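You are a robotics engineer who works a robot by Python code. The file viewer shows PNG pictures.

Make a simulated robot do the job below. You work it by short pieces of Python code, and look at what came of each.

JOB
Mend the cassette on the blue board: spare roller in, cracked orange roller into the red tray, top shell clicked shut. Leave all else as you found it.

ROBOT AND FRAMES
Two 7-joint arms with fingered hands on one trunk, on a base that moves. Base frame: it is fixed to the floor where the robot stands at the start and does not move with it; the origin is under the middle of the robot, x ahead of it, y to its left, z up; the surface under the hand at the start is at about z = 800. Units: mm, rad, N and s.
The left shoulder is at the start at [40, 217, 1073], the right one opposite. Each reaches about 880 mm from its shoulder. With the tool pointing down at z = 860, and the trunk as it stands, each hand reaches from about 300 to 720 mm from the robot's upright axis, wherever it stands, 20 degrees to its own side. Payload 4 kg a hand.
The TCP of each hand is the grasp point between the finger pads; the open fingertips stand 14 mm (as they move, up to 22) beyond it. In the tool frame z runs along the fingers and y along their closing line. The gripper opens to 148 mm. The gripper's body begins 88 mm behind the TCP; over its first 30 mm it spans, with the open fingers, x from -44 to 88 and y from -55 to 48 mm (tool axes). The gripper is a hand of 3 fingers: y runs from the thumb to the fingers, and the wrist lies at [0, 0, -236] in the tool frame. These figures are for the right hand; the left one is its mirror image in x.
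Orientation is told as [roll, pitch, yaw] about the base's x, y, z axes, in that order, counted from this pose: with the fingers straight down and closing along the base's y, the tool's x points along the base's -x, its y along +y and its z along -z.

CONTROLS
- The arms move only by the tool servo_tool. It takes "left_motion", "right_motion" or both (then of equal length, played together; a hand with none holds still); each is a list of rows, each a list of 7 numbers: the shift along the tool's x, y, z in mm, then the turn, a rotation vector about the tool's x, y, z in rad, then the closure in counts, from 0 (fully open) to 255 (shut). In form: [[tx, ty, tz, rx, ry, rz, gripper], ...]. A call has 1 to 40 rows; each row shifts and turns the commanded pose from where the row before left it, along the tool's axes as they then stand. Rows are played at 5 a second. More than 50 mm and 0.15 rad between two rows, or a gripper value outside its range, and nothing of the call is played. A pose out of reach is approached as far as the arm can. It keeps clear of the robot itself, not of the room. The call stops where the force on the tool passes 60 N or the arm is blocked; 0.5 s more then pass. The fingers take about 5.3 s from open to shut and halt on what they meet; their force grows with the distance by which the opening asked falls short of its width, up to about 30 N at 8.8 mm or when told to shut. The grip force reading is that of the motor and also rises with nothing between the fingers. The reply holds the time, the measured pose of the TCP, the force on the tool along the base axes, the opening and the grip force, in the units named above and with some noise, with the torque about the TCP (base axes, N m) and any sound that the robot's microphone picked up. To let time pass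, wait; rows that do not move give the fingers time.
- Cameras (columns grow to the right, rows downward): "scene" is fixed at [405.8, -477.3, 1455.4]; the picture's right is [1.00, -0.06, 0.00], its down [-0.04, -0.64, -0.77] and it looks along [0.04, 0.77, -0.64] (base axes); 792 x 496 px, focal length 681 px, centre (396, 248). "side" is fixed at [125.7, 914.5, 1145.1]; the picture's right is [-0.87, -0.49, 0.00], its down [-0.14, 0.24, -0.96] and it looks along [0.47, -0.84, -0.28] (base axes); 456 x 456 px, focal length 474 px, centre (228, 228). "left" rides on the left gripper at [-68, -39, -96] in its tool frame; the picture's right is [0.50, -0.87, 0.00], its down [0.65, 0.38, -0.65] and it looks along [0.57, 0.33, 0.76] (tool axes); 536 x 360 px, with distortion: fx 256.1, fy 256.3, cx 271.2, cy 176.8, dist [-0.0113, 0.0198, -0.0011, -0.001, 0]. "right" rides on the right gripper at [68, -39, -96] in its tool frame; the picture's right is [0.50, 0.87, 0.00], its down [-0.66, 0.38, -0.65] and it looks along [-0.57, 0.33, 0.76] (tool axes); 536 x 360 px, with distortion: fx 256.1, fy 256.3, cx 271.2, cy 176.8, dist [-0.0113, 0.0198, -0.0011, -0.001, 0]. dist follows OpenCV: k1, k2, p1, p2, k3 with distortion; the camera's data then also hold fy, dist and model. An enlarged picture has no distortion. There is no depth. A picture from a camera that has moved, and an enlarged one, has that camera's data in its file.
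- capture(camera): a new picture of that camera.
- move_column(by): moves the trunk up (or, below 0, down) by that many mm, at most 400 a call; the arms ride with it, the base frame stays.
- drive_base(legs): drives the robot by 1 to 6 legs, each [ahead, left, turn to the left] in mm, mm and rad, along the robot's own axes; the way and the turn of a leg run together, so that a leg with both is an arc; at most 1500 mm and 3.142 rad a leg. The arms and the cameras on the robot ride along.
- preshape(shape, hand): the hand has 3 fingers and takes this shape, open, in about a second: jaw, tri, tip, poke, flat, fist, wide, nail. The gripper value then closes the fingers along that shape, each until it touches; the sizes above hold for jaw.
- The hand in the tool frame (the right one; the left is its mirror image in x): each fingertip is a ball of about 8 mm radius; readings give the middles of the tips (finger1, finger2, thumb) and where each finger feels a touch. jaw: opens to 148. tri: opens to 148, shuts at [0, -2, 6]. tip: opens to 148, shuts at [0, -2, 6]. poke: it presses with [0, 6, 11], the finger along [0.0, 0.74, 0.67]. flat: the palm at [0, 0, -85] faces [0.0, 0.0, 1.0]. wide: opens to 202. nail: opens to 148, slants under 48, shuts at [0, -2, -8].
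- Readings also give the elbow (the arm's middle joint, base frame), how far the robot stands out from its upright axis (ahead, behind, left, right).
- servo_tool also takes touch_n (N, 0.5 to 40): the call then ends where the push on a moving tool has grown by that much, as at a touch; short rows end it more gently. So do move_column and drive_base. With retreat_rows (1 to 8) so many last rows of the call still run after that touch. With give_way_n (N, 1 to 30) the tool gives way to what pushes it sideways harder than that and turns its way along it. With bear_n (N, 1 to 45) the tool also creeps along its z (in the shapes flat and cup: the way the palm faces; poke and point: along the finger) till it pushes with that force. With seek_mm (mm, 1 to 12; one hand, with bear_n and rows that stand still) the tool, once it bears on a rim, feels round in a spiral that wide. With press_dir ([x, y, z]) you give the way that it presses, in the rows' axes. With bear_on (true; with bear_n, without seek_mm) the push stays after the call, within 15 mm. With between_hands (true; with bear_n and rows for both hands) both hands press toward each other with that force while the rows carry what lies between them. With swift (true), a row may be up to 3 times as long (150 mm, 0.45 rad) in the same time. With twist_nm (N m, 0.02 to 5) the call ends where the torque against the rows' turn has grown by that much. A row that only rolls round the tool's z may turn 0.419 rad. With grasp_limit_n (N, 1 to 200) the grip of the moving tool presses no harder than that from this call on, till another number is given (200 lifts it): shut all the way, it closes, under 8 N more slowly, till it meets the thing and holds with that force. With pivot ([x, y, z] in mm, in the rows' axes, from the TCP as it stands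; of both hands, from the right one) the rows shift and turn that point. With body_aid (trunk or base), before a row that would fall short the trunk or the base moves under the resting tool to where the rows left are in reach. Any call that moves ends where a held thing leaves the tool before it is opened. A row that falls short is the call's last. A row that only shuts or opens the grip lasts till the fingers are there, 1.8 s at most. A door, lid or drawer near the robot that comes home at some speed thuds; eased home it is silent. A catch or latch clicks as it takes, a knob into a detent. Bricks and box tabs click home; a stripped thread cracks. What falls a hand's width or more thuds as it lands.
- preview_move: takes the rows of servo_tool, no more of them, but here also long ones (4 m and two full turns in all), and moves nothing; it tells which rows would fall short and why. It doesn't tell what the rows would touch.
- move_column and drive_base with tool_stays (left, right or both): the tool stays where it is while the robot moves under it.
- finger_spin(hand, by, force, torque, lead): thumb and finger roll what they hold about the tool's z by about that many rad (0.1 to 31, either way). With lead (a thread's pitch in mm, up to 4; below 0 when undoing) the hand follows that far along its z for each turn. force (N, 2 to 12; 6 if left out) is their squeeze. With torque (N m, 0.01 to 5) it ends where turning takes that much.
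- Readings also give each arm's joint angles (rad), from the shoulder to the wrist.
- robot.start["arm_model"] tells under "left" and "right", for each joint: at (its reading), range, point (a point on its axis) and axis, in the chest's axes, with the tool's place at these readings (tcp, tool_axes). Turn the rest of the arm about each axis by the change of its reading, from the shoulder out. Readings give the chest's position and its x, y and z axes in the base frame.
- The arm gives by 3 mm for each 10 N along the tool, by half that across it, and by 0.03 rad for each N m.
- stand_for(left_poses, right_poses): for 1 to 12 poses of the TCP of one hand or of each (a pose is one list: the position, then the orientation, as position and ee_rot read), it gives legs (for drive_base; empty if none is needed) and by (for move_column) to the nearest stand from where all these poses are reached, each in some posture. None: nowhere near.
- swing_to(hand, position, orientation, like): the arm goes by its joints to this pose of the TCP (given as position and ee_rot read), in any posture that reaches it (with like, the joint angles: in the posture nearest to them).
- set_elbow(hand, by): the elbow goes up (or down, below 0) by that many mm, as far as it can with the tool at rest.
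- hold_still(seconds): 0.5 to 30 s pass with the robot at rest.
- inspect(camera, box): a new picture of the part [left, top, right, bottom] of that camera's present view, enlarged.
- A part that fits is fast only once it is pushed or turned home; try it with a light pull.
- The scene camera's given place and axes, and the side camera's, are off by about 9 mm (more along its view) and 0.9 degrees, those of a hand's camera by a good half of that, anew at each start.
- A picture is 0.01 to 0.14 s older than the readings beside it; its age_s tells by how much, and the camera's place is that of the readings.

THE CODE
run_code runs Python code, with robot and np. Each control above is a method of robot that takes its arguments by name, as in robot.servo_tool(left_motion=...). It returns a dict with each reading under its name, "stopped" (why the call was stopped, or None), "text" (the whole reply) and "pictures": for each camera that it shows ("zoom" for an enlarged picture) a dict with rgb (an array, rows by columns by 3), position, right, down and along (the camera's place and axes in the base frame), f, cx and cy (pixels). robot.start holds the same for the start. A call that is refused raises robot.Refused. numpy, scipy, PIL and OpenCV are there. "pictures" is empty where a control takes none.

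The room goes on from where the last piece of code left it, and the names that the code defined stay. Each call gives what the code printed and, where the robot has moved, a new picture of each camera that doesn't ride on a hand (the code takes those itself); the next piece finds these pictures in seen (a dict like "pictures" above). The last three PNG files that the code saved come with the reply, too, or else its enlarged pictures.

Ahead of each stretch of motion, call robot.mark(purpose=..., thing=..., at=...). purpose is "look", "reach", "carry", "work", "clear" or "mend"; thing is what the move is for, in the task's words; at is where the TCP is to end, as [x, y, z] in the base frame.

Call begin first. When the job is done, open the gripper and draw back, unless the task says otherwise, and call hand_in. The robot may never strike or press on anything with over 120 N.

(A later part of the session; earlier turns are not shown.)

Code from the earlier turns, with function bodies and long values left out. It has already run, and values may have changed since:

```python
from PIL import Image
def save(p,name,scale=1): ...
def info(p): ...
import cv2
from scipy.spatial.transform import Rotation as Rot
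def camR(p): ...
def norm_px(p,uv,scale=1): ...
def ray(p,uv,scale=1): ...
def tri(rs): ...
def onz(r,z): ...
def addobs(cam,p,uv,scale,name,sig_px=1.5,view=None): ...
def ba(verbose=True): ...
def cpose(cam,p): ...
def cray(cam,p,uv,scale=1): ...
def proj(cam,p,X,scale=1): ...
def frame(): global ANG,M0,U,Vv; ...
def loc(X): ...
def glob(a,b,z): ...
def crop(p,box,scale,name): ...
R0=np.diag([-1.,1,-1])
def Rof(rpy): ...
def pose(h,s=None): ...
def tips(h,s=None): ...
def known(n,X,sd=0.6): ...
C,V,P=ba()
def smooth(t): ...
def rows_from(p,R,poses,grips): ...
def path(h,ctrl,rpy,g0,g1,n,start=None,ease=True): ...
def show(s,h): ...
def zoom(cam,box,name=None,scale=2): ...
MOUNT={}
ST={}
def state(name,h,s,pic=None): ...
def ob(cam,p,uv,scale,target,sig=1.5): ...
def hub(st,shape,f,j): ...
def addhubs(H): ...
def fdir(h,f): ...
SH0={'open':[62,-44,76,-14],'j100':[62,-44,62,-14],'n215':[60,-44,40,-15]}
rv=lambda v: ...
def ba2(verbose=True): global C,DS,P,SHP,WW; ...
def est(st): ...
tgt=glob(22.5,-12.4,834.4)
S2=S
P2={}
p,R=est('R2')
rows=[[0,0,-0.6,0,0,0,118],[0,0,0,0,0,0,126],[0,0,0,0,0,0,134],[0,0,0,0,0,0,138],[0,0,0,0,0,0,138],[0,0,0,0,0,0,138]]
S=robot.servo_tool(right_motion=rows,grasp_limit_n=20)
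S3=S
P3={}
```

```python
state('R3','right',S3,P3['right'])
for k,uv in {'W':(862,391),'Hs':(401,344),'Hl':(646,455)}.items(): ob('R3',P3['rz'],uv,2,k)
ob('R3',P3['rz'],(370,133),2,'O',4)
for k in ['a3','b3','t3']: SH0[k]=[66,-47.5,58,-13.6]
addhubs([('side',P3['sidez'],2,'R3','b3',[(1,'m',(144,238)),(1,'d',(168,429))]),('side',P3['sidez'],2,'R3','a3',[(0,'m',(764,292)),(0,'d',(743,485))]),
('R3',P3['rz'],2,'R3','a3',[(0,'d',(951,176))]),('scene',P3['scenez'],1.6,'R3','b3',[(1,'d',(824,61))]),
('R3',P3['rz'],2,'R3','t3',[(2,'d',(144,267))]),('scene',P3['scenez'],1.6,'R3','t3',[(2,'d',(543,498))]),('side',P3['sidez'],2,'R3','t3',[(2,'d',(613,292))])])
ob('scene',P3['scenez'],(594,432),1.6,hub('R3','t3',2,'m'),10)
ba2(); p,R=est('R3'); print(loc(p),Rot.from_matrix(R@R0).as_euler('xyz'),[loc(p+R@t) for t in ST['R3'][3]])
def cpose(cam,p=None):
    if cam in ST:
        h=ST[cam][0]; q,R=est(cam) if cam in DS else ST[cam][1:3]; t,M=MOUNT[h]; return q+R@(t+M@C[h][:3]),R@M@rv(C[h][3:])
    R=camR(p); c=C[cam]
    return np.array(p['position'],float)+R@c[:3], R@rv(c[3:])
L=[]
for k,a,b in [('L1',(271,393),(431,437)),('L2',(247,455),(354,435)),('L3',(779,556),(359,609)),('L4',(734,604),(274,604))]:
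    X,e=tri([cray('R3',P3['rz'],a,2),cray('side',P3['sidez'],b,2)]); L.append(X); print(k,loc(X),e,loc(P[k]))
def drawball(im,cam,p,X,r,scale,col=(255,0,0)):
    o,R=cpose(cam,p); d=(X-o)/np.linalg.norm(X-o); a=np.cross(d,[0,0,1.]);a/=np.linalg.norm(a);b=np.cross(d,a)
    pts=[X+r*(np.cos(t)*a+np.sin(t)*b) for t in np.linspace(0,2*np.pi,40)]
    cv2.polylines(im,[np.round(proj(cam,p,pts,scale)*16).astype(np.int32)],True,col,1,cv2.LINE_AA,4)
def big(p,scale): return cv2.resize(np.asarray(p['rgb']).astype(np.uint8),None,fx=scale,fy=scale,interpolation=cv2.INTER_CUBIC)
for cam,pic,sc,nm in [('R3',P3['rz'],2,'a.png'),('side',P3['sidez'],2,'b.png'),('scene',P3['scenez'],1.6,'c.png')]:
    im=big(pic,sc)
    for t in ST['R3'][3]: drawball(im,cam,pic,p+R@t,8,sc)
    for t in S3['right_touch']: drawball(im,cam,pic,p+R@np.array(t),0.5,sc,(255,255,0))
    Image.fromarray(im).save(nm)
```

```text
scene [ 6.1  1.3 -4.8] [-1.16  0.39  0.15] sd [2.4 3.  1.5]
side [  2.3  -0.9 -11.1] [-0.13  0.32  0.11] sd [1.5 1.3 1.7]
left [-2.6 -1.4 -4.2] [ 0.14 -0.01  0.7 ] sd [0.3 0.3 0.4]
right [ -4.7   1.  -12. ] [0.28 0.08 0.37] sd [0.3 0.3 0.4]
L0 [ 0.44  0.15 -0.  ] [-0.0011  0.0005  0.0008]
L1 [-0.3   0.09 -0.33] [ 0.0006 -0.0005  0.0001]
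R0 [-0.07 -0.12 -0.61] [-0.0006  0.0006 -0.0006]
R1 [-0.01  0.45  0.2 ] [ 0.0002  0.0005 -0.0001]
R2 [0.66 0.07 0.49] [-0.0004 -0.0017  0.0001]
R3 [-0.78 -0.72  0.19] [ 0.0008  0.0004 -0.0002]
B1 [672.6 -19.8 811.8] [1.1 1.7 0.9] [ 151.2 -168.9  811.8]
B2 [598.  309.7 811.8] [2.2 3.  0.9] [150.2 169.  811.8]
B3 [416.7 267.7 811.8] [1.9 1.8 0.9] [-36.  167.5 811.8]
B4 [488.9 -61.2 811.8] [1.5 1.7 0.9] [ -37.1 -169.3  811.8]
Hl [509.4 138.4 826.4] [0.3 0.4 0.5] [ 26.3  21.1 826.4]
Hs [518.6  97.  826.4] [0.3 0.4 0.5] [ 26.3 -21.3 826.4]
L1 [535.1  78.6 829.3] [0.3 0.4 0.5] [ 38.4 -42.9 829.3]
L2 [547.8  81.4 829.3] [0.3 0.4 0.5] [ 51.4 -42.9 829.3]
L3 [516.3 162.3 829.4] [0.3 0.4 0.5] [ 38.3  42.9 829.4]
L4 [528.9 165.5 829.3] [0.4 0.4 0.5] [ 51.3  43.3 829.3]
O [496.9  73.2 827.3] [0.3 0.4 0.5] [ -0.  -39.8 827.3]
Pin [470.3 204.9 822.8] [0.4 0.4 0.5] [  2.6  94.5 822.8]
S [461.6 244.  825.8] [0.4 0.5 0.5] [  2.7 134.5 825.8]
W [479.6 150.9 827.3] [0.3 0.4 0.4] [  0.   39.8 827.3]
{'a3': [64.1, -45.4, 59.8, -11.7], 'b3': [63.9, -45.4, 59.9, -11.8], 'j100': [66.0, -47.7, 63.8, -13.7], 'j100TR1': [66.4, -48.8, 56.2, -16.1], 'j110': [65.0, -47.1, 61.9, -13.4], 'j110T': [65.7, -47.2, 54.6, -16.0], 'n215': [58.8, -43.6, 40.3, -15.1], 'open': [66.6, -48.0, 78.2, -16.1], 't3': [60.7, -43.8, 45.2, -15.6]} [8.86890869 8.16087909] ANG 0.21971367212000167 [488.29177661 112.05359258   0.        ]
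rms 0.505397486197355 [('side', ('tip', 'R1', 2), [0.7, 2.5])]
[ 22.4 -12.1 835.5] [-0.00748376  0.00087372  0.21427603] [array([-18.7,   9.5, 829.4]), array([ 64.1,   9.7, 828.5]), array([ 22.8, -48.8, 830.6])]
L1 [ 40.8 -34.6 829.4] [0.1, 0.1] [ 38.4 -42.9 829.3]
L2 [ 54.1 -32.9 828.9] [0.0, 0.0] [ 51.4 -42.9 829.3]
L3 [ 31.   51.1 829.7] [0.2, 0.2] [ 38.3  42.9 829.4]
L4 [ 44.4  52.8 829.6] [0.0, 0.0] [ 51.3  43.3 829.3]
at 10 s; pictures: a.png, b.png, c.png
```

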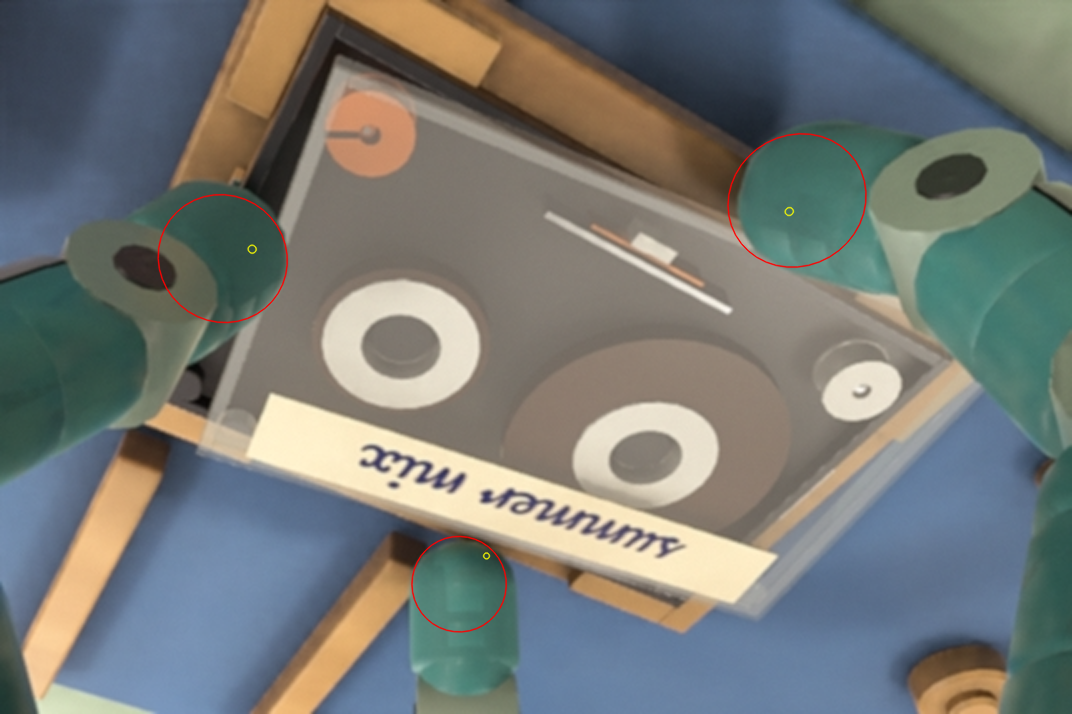

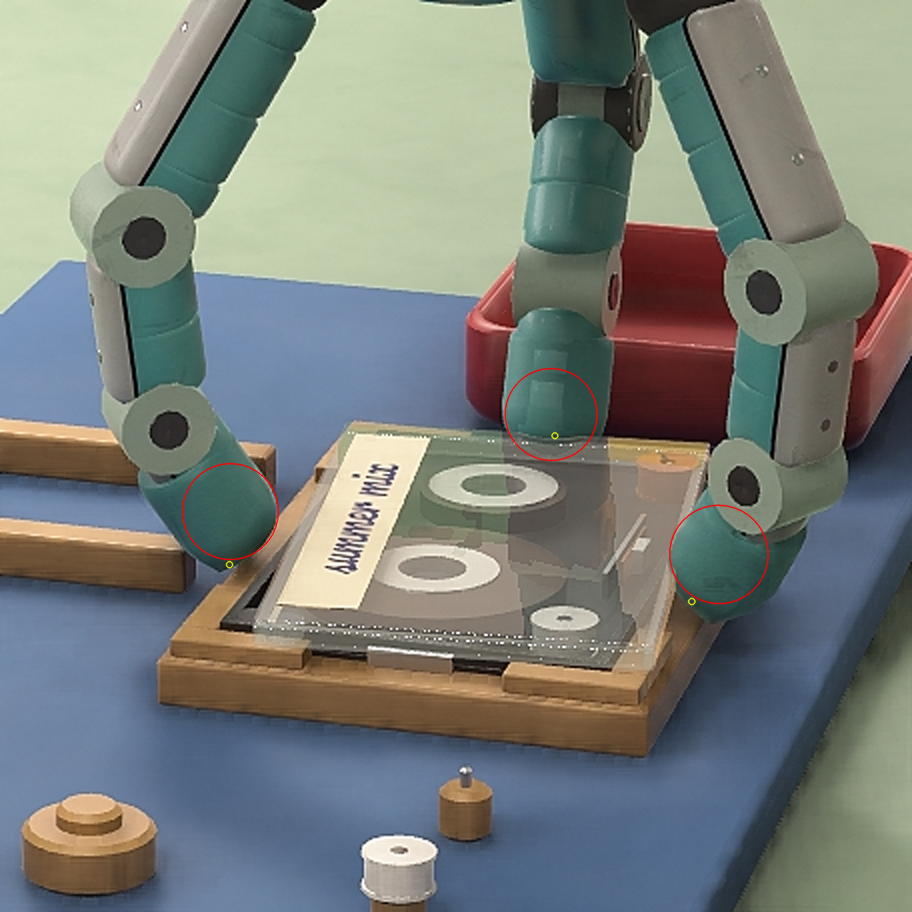

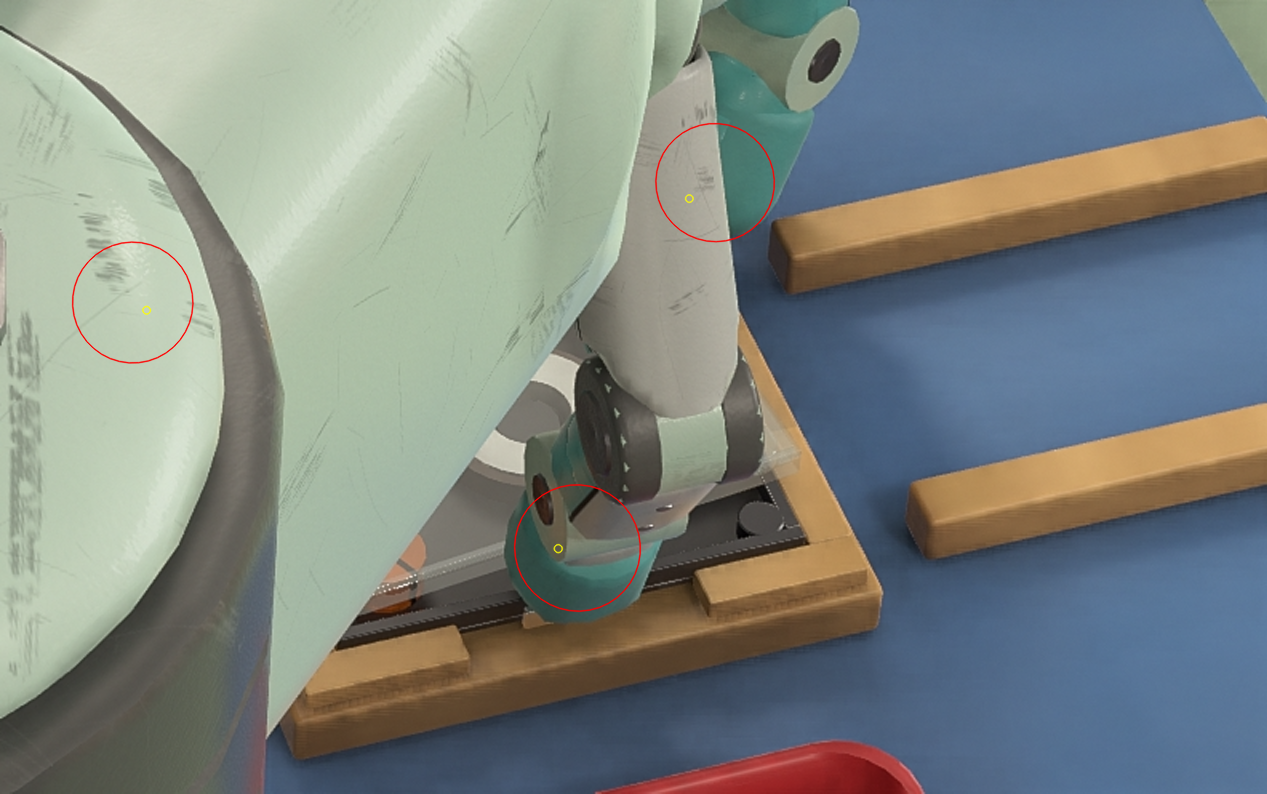

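```python
def shellpose(L):
    A=np.array([P[k] for k in ['L1','L2','L3','L4']]);B=np.array(L)
    a=A-A.mean(0);b=B-B.mean(0)
    th=np.arctan2((a[:,0]*b[:,1]-a[:,1]*b[:,0]).sum(),(a[:,:2]*b[:,:2]).sum())
    Rz=rv([0,0,th]); c=B.mean(0)+Rz@(glob(22.4,0,A[:,2].mean())-A.mean(0)); return c,th
c,th=shellpose(L); print(loc(c),th)
tgt=c+11.8*(rv([0,0,th])@U); tgt[2]=837.3
yaw=ANG+th+np.pi/3
p,R=est('R3'); R=Rof([-0.002,0,0.2145]); p=p+[0,0,-0.4]
ps=[];gs=[]
for g,dz in [(126,0),(114,0),(104,1),(100,6),(100,13)]:
    ps.append((p+[0,0,dz],R));gs.append(g)
n=9
for i in range(1,n+1):
    s=i/n; q=p+(tgt-p)*s; q[2]=852+3*np.sin(np.pi*s)
    ps.append((q,Rof([0,0,0.2145+(yaw-0.2145)*s])));gs.append(100)
rows=rows_from(p,R,ps,gs)
pv=robot.preview_move(right_motion=rows+[[0,0,15,0,0,0,100]]); print(pv['text'])
if pv['text'].startswith('every row'):
    robot.mark(purpose='mend',thing='top shell',at=tgt.tolist())
    S=robot.servo_tool(right_motion=rows); show(S,'right'); S4=S
    P4={}
    P4['rz']=zoom('right',[130,60,430,260],'a.png')
    P4['sidez']=zoom('side',[212,215,288,291],'b.png')
    P4['scenez']=zoom('scene',[395,280,527,363],'c.png',1.6)
print(loc(tgt),yaw)
```

```text
[ 20.3   6.5 829.4] 0.1115295183916825
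every row is in reach
right fingertips at the last pose, as now bent (base frame): [[473.0, 96.0, 830.0], [489.0, 178.0, 831.0], [539.0, 127.0, 831.0]]
right stopped None t 14.2 pos [503.1, 133.1, 850.7] loc [ 19.   17.3 850.7] rot [0.004, 0.001, 1.385] F [0.0, -0.2, -0.3] T [0.01, 0.02, 0.0] open 89.1 gf 0.0 tips [[45.6, 25.8, 6.1], [-46.2, 25.7, 5.3], [-0.3, -51.9, 5.8]]
    right joints allow a turn about the tool's z of : [2.443, -3.84]
[ 19.   18.2 837.3] 1.3784407417082818
at 14 s; pictures: scene, side, a.png, b.png, c.png
```

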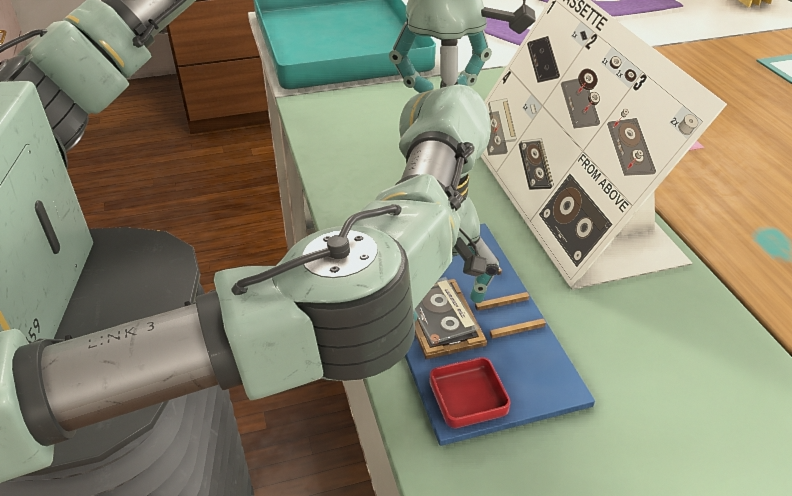

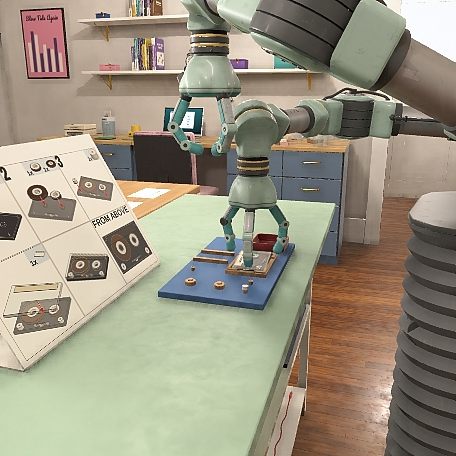

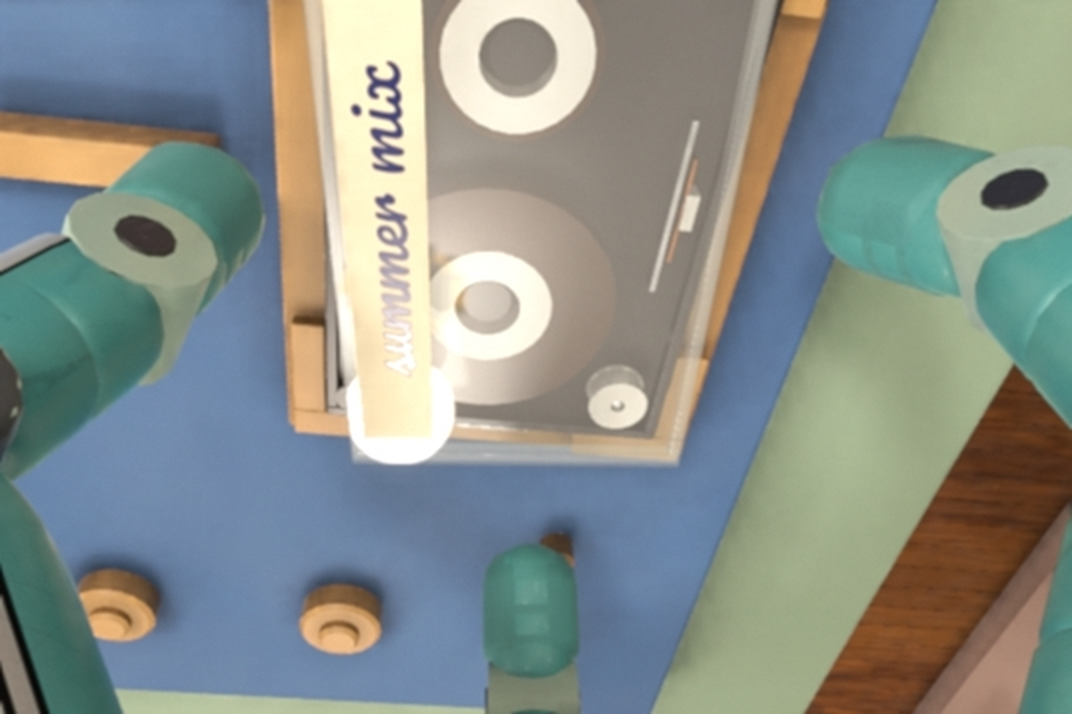

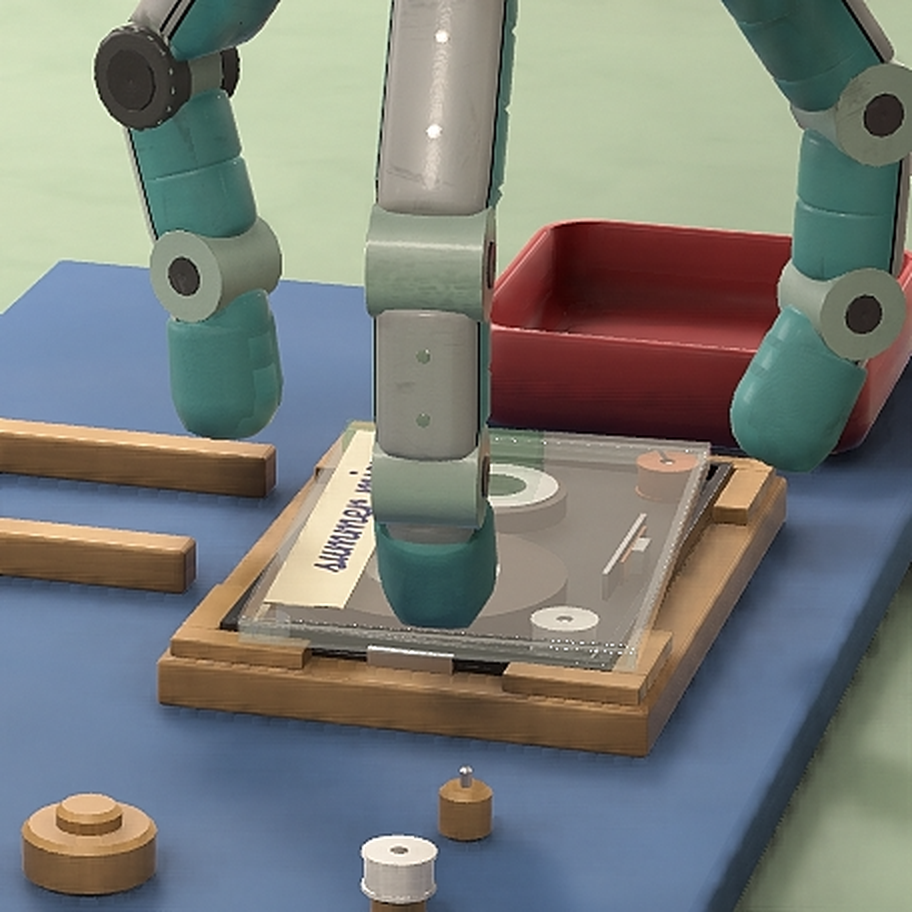

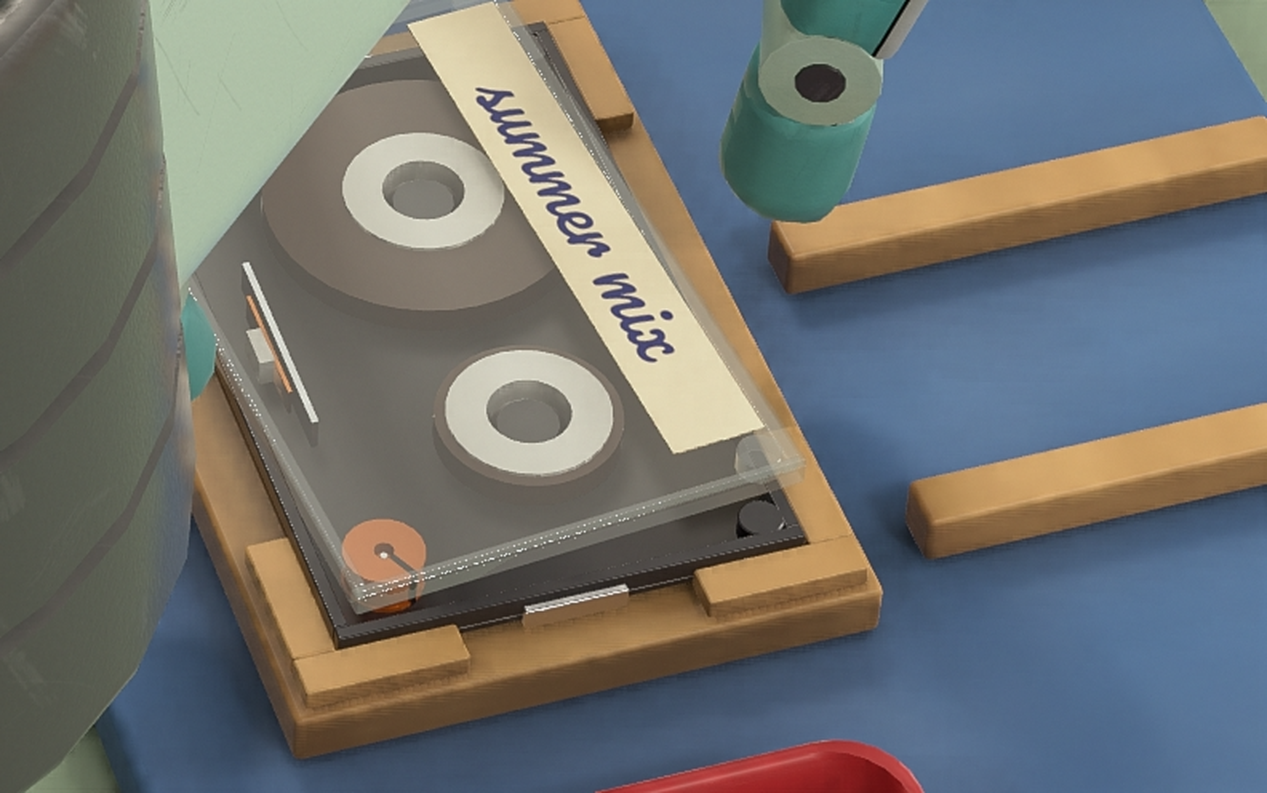

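```python
state('R4','right',S4,P4['rz'])
for k,uv in {'W':(617,406),'Hs':(518,56),'Hl':(488,307)}.items(): ob('R4',P4['rz'],uv,2,k,2)
for k in ['a4','t4']: SH0[k]=[66,-47.5,58,-13.6]
addhubs([('side',P4['sidez'],2,'R4','a4',[(0,'m',(884,115)),(0,'d',(863,314)),(1,'d',(485,486)),(1,'m',(491,263))]),
('R4',P4['rz'],2,'R4','a4',[(0,'d',(1014,188))]),
('R4',P4['rz'],2,'R4','t4',[(2,'d',(145,236))]),('scene',P4['scenez'],1.6,'R4','t4',[(2,'d',(820,83))]),('side',P4['sidez'],2,'R4','t4',[(2,'d',(184,276))])])
ba2(); p,R=est('R4'); print(loc(p),Rot.from_matrix(R@R0).as_euler('xyz'),[loc(p+R@t) for t in ST['R4'][3]])
L=[]
for k,a,b in [('L1',(674,452),None),('L2',(764,426),(354,435)),('L3',(407,25),(343,609)),('L4',(492,2),(262,603))]:
    X=onz(cray('scene',P4['scenez'],a,1.6),P['L1'][2]); L.append(X); print(k,loc(X), loc(tri([cray('scene',P4['scenez'],a,1.6),cray('side',P4['sidez'],b,2)])[0]) if b else '')
c,th=shellpose(L); print(loc(c),th)
for uv in [(353,461),(680,465)]: print('corner',loc(onz(cray('R4',P4['rz'],uv,2),829.1)))
for uv in [(357,600),(805,461)]: print('corner',loc(onz(cray('scene',P4['scenez'],uv,1.6),829.1)))
```

```text
Traceback (most recent call last):
  File "code21", line 8, in <module>
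    ba2(); p,R=est('R4'); print(loc(p),Rot.from_matrix(R@R0).as_euler('xyz'),[loc(p+R@t) for t in ST['R4'][3]])
    ~~~^^
  File "code14", line 90, in ba2
    C,DS,P,SHP,WW=unpack(s.x); sd=unpack(np.sqrt(np.diag(np.linalg.inv(s.jac.T@s.jac)))); frame()
                                                         ~~~~~~~~~~~~~^^^^^^^^^^^^^^^
numpy.linalg.LinAlgError: Singular matrix
at 14 s; pictures: none, as the robot has not moved
```

```python
_inv=np.linalg.inv
np.linalg.inv=lambda A: _inv(A+1e-9*np.eye(len(A))) if np.ndim(A)==2 and len(A)>30 else _inv(A)
ob('side',P4['sidez'],(130,78),2,hub('R4','t4',2,'m'),8)
ba2(); p,R=est('R4'); print(loc(p),Rot.from_matrix(R@R0).as_euler('xyz'),[loc(p+R@t) for t in ST['R4'][3]])
L=[]
for k,a,b in [('L1',(674,452),None),('L2',(764,426),(354,435)),('L3',(407,25),(343,609)),('L4',(492,2),(262,603))]:
    X=onz(cray('scene',P4['scenez'],a,1.6),P['L1'][2]); L.append(X); print(k,loc(X), loc(tri([cray('scene',P4['scenez'],a,1.6),cray('side',P4['sidez'],b,2)])[0]) if b else '')
c,th=shellpose(L); print(loc(c),th)
for uv in [(353,461),(680,465)]: print('corner',loc(onz(cray('R4',P4['rz'],uv,2),P['L1'][2]-.2)))
for uv in [(357,600),(805,461)]: print('corner',loc(onz(cray('scene',P4['scenez'],uv,1.6),P['L1'][2]-.2)))
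```

```text
scene [ 6.4  1.2 -5.2] [-1.17  0.36  0.12] sd [2.4 2.9 1.5]
side [  2.2  -1.2 -10.3] [-0.15  0.34  0.09] sd [1.2 1.2 1.6]
left [-2.6 -1.3 -4.1] [0.17 0.03 0.71] sd [0.3 0.3 0.4]
right [ -4.8   0.9 -12.1] [0.27 0.05 0.37] sd [0.3 0.3 0.4]
L0 [0.36 0.04 0.02] [-0.0012  0.0006  0.0008]
L1 [-0.47  0.11 -0.31] [ 0.0006 -0.0006  0.0002]
R0 [-0.09 -0.13 -0.59] [-0.0005  0.0009 -0.0004]
R1 [-0.12  0.31  0.24] [0.0002 0.0008 0.    ]
R2 [ 0.55 -0.07  0.53] [-0.0003 -0.0016  0.0001]
R3 [-0.88 -0.89  0.23] [ 0.0008  0.0006 -0.0002]
R4 [ 0.51  0.49 -0.17] [-0.0003 -0.0002 -0.0006]
B1 [672.5 -20.1 811.8] [1.1 1.6 0.9] [ 151.1 -168.8  811.8]
B2 [597.9 309.4 811.8] [2.2 3.  0.9] [150.1 169.  811.8]
B3 [416.6 267.3 811.8] [1.9 1.8 0.9] [-36.  167.4 811.8]
B4 [488.9 -61.5 811.8] [1.5 1.7 0.9] [ -37.1 -169.2  811.8]
Hl [509.3 138.  826.5] [0.3 0.3 0.4] [ 26.3  21.1 826.5]
Hs [518.5  96.6 826.5] [0.3 0.3 0.4] [ 26.2 -21.4 826.5]
L1 [535.1  78.3 829.4] [0.3 0.3 0.4] [ 38.4 -42.9 829.4]
L2 [547.8  81.1 829.4] [0.3 0.3 0.4] [ 51.4 -42.9 829.4]
L3 [516.3 162.  829.4] [0.3 0.4 0.4] [ 38.3  42.9 829.4]
L4 [528.9 165.2 829.4] [0.3 0.4 0.4] [ 51.3  43.3 829.4]
O [496.9  72.9 827.4] [0.3 0.3 0.4] [ -0.  -39.8 827.4]
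Pin [470.2 204.5 822.9] [0.3 0.4 0.5] [  2.7  94.5 822.9]
S [461.6 243.6 825.9] [0.4 0.5 0.5] [  2.8 134.5 825.9]
W [479.6 150.6 827.4] [0.3 0.3 0.4] [  0.   39.8 827.4]
{'a3': [64.1, -45.5, 59.8, -11.6], 'a4': [66.5, -47.9, 64.3, -13.4], 'b3': [63.8, -45.5, 59.8, -11.9], 'j100': [65.9, -47.7, 63.7, -13.7], 'j100TR1': [66.5, -48.8, 56.4, -16.1], 'j110': [65.0, -47.2, 61.8, -13.4], 'j110T': [66.0, -47.5, 54.8, -16.0], 'n215': [58.7, -43.6, 40.3, -15.1], 'open': [66.5, -48.0, 78.1, -16.1], 't3': [61.0, -44.1, 45.3, -15.6], 't4': [66.9, -48.6, 56.1, -15.9]} [8.92737598 8.15903729] ANG 0.21969359202505317 [488.23979727 111.72490244   0.        ]
rms 0.5810039458049594 [('side', ('tip', 'R1', 2), [0.7, 2.5]), ('side', ('hub', 'R4', 'a4', 1, 'd'), [0.1, -4.3])]
[ 19.1  18.3 851. ] [0.00315923 0.00213479 1.38462522] [array([-22.6, -13.4, 845.1]), array([ 13.8,  70.9, 845.7]), array([ 66.9,  -1.9, 845.1])]
L1 [ 41.  -35.7 829.4] 
L2 [ 53.9 -34.7 829.4] [ 54.3 -33.9 828.6]
L3 [ 33.6  49.7 829.4] [ 33.8  50.1 829. ]
L4 [ 46.5  50.8 829.4] [ 46.8  51.2 829. ]
[ 21.4   5.5 829.4] 0.08468776742755565
corner [ 48.4  57.  829.2]
corner [-14.5  51.4 829.2]
corner [ -6.5 -48.1 829.2]
corner [ 56.9 -41.7 829.2]
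at 14 s; pictures: none, as the robot has not moved
```

```python
tgt=glob(20.2,16.8,837.3)
rows=path('right',[tgt+[0,0,6],tgt],[0,0,ANG+0.087+np.pi/3],100,108,5,start=est('R4'))
S=robot.servo_tool(right_motion=rows,touch_n=4); show(S,'right'); S5=S
P5={}
P5['rz']=zoom('right',[130,60,430,260],'a.png')
P5['sidez']=zoom('side',[212,215,288,291],'b.png')
P5['scenez']=zoom('scene',[395,270,527,353],'c.png',1.6)
def blob(p,uv,scale,rad,dark=True):
    im=cv2.cvtColor(big(p,scale),cv2.COLOR_RGB2GRAY).astype(float); u,v=uv
    for it in range(3):
        u0,v0=int(round(u)),int(round(v)); x0,y0=max(0,u0-rad),max(0,v0-rad); w=im[y0:v0+rad+1,x0:u0+rad+1]
        w=cv2.GaussianBlur(w,(0,0),1.0); t,_=cv2.threshold(w.astype(np.uint8),0,255,cv2.THRESH_OTSU)
        m=((w<t) if dark else (w>t)).astype(np.uint8)
        cs,_=cv2.findContours(m,cv2.RETR_LIST,cv2.CHAIN_APPROX_NONE)
        best=None
        for cc in cs:
            if len(cc)<25: continue
            x,y,ww,hh=cv2.boundingRect(cc)
            if x==0 or y==0 or x+ww==m.shape[1] or y+hh==m.shape[0]: continue
            e=cv2.fitEllipse(cc); a=cv2.contourArea(cc)
            if best is None or a>best[0]: best=(a,e)
        if best is None: return None
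        u,v=best[1][0][0]+x0,best[1][0][1]+y0
    return (round(u,1),round(v,1)),np.round(best[1][1],1)
state('R5','right',S5,P5['rz']); print(loc(ST['R5'][1]))
```

```text
right stopped None t 15.7 pos [503.7, 132.1, 837.6] loc [ 19.5  16.5 837.6] rot [-0.001, -0.002, 1.352] F [-0.6, 0.4, 0.2] T [-0.02, 0.0, 0.01] open 84.3 gf 0.0 tips [[42.8, 24.9, 5.7], [-43.9, 24.4, 5.6], [-0.2, -49.9, 5.9]]
    right joints allow a turn about the tool's z of : [2.443, -4.014]
[ 19.2  16.  837.9]
at 16 s; pictures: scene, side, a.png, b.png, c.png
```

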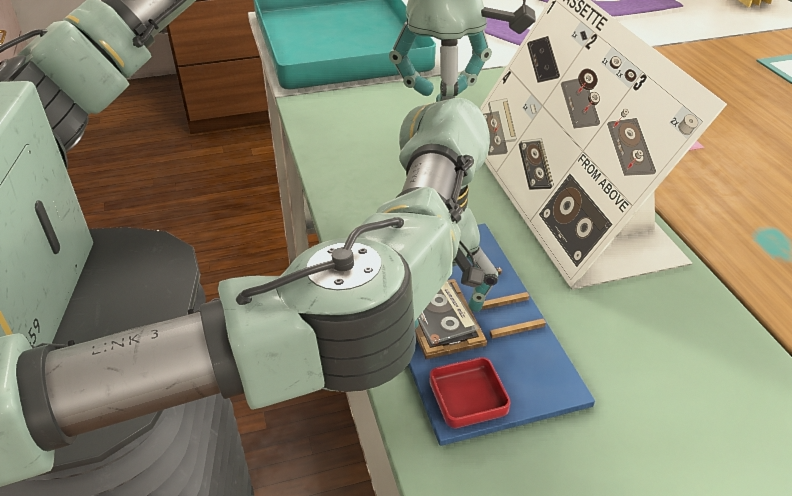

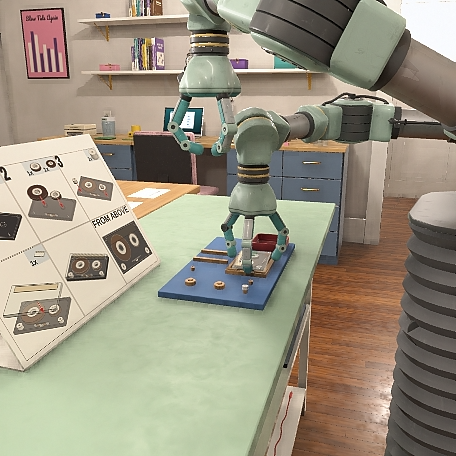

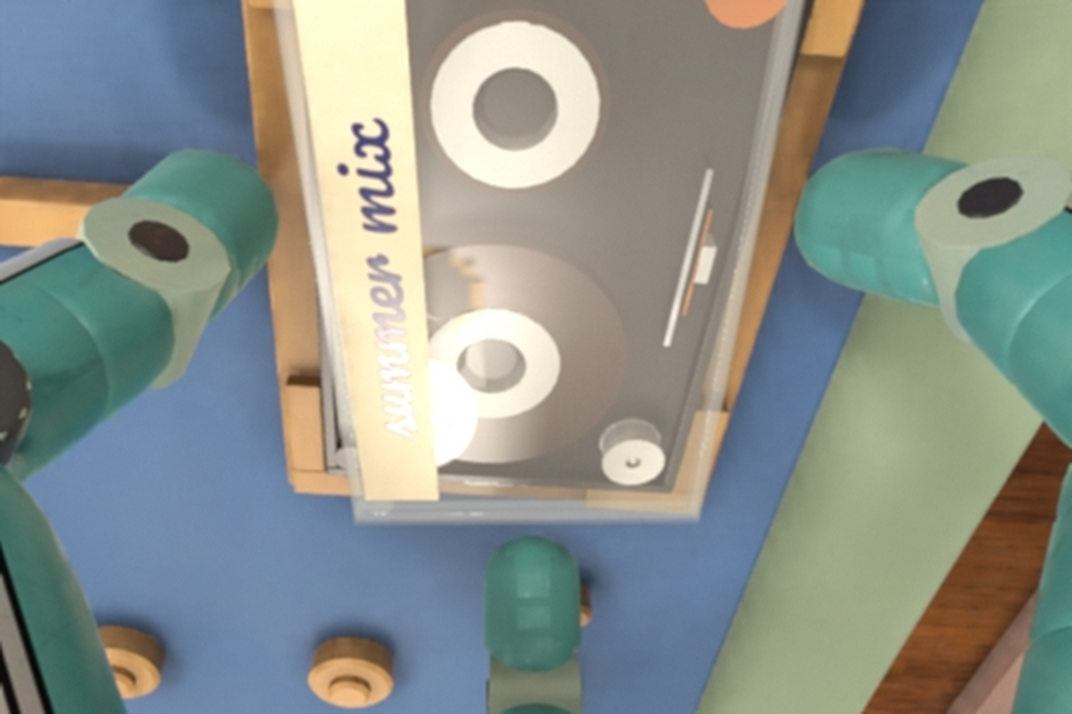

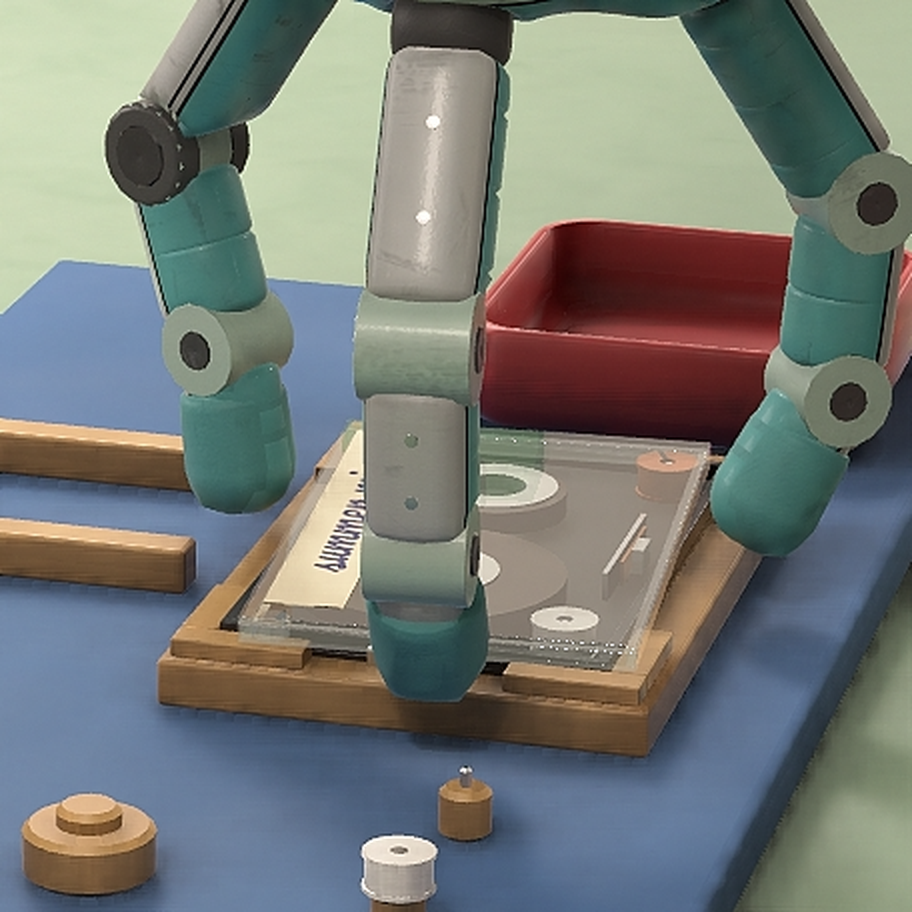

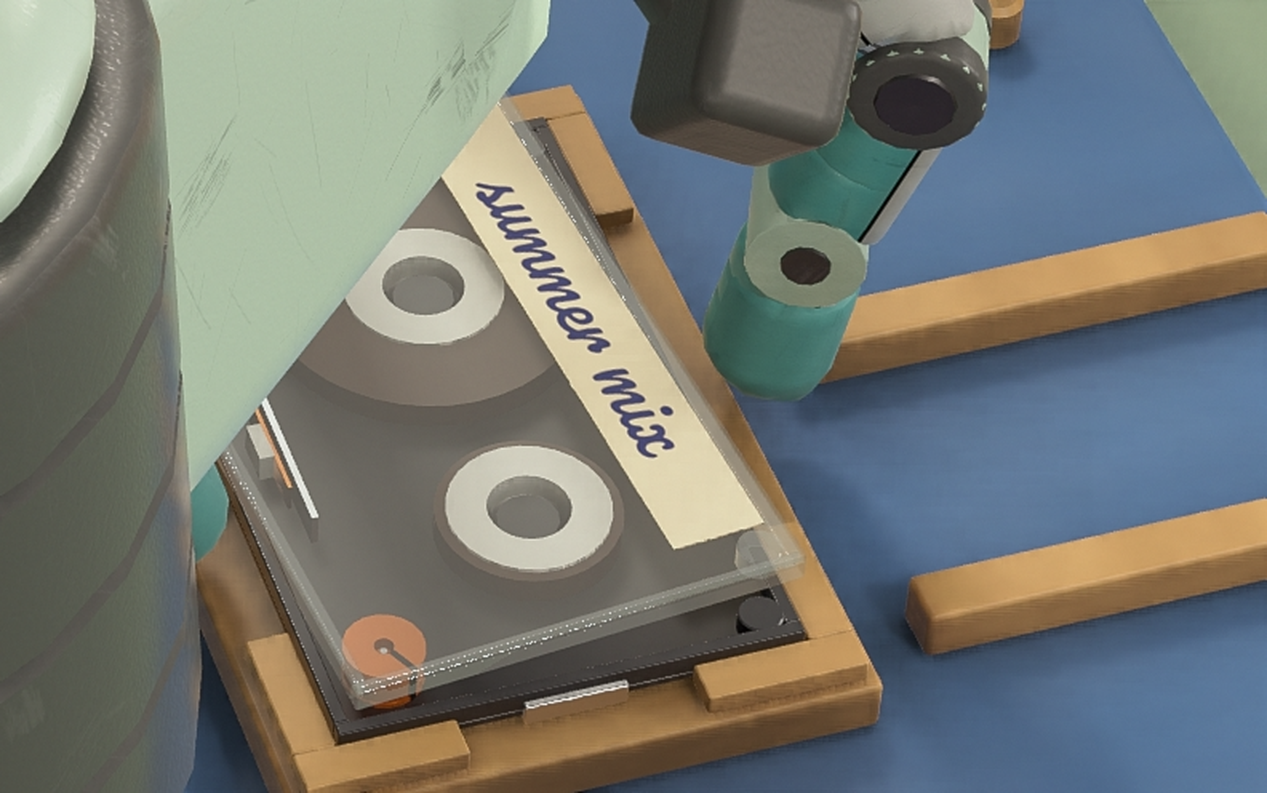

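```python
for k,uv in {'W':(633,462),'Hs':(515,106)}.items(): ob('R5',P5['rz'],uv,2,k,2)
addhubs([('side',P5['sidez'],2,'R5','j110',[(0,'m',(877,204)),(0,'d',(847,402)),(1,'d',(474,567)),(1,'m',(480,348))]),
('R5',P5['rz'],2,'R5','j110',[(0,'d',(990,197))]),
('R5',P5['rz'],2,'R5','j110T',[(2,'d',(159,241))]),('scene',P5['scenez'],1.6,'R5','j110T',[(2,'d',(806,265))]),('side',P5['sidez'],2,'R5','j110T',[(2,'d',(195,350))])])
ba2(False); p,R=est('R5'); print(loc(p),Rot.from_matrix(R@R0).as_euler('xyz'),[loc(p+R@t) for t in ST['R5'][3]],P['L1'][2])
for cam,pic,sc,nm in [('side',P5['sidez'],2,'b.png')]:
    im=big(pic,sc)
    for t in ST['R5'][3]:
        X=p+R@t; drawball(im,cam,pic,X,8,sc); Y=X.copy(); Y[2]=819.8; drawball(im,cam,pic,Y,0.4,sc,(255,255,0))
    Image.fromarray(im).save(nm)
```

```text
[ 19.6  16.9 837.3] [-0.00169557 -0.0020147   1.35352827] [array([-21. , -11.3, 831.5]), array([ 16.1,  67. , 831.8]), array([ 65. ,  -4. , 831.5])] 829.579356819155
at 16 s; pictures: b.png
```

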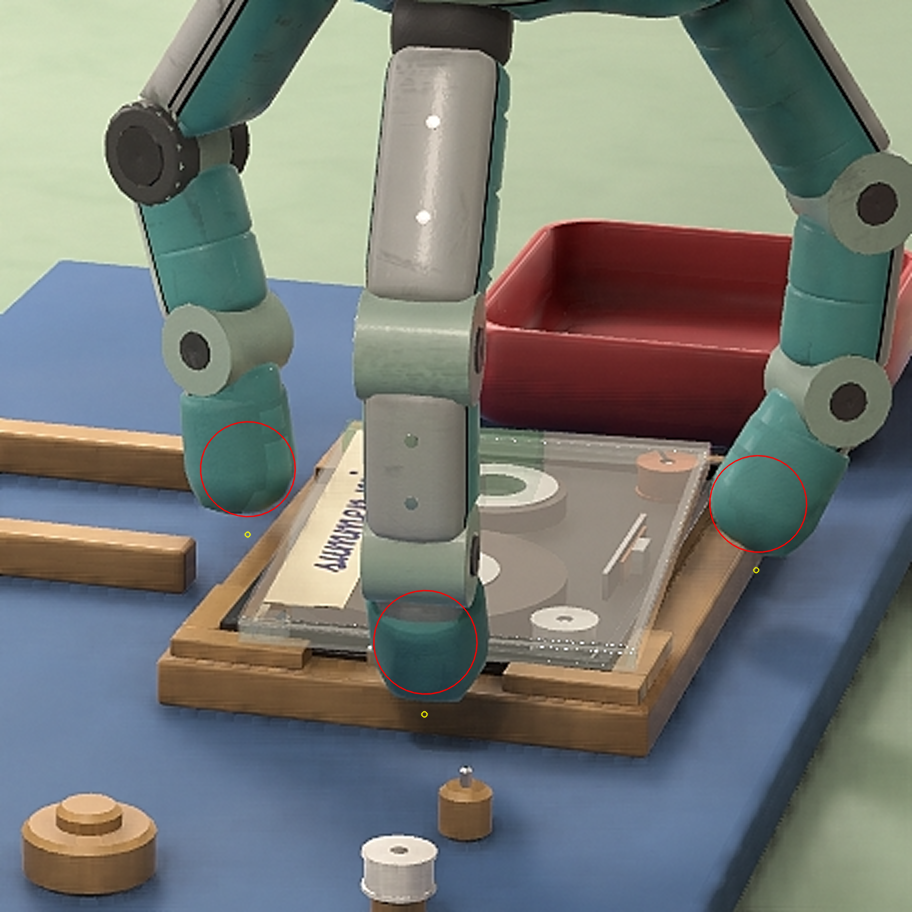

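```python
p,R=est('R5')
d=R.T@(0.5*Vv+np.array([0,0,-0.8]))
rows=[list(map(float,d))+[0,0,0,112]]+[[0,0,0,0,0,0,g] for g in (116,120,124,128,132,136,138,138,138)]
S=robot.servo_tool(right_motion=rows,grasp_limit_n=5); show(S,'right'); S6=S
P6={}
P6['rz']=zoom('right',[100,20,460,260],'a.png')
P6['sidez']=zoom('side',[212,215,288,291],'b.png')
P6['scenez']=zoom('scene',[395,270,527,353],'c.png',1.6)
```

```text
right stopped None t 18.3 pos [504.0, 132.8, 839.7] loc [ 20.   17.4 839.7] rot [-0.001, -0.002, 1.354] F [-1.9, 0.1, 3.7] T [-0.01, -0.02, -0.01] open 68.3 gf 1.4 tips [[35.9, 21.5, 5.5], [-35.8, 21.4, 5.9], [0.2, -42.1, 6.2]]
    left_mean force : [-0.04, 0.06, -0.07]
    right_mean force : [-0.33, 0.55, 1.93]
    right_touch : [[34.7, 16.7, 10.4], [-31.8, 17.8, 9.9], [1.8, -37.8, 9.7]]
    right joints allow a turn about the tool's z of : [2.443, -4.014]
at 19 s; pictures: scene, side, a.png, b.png, c.png
```

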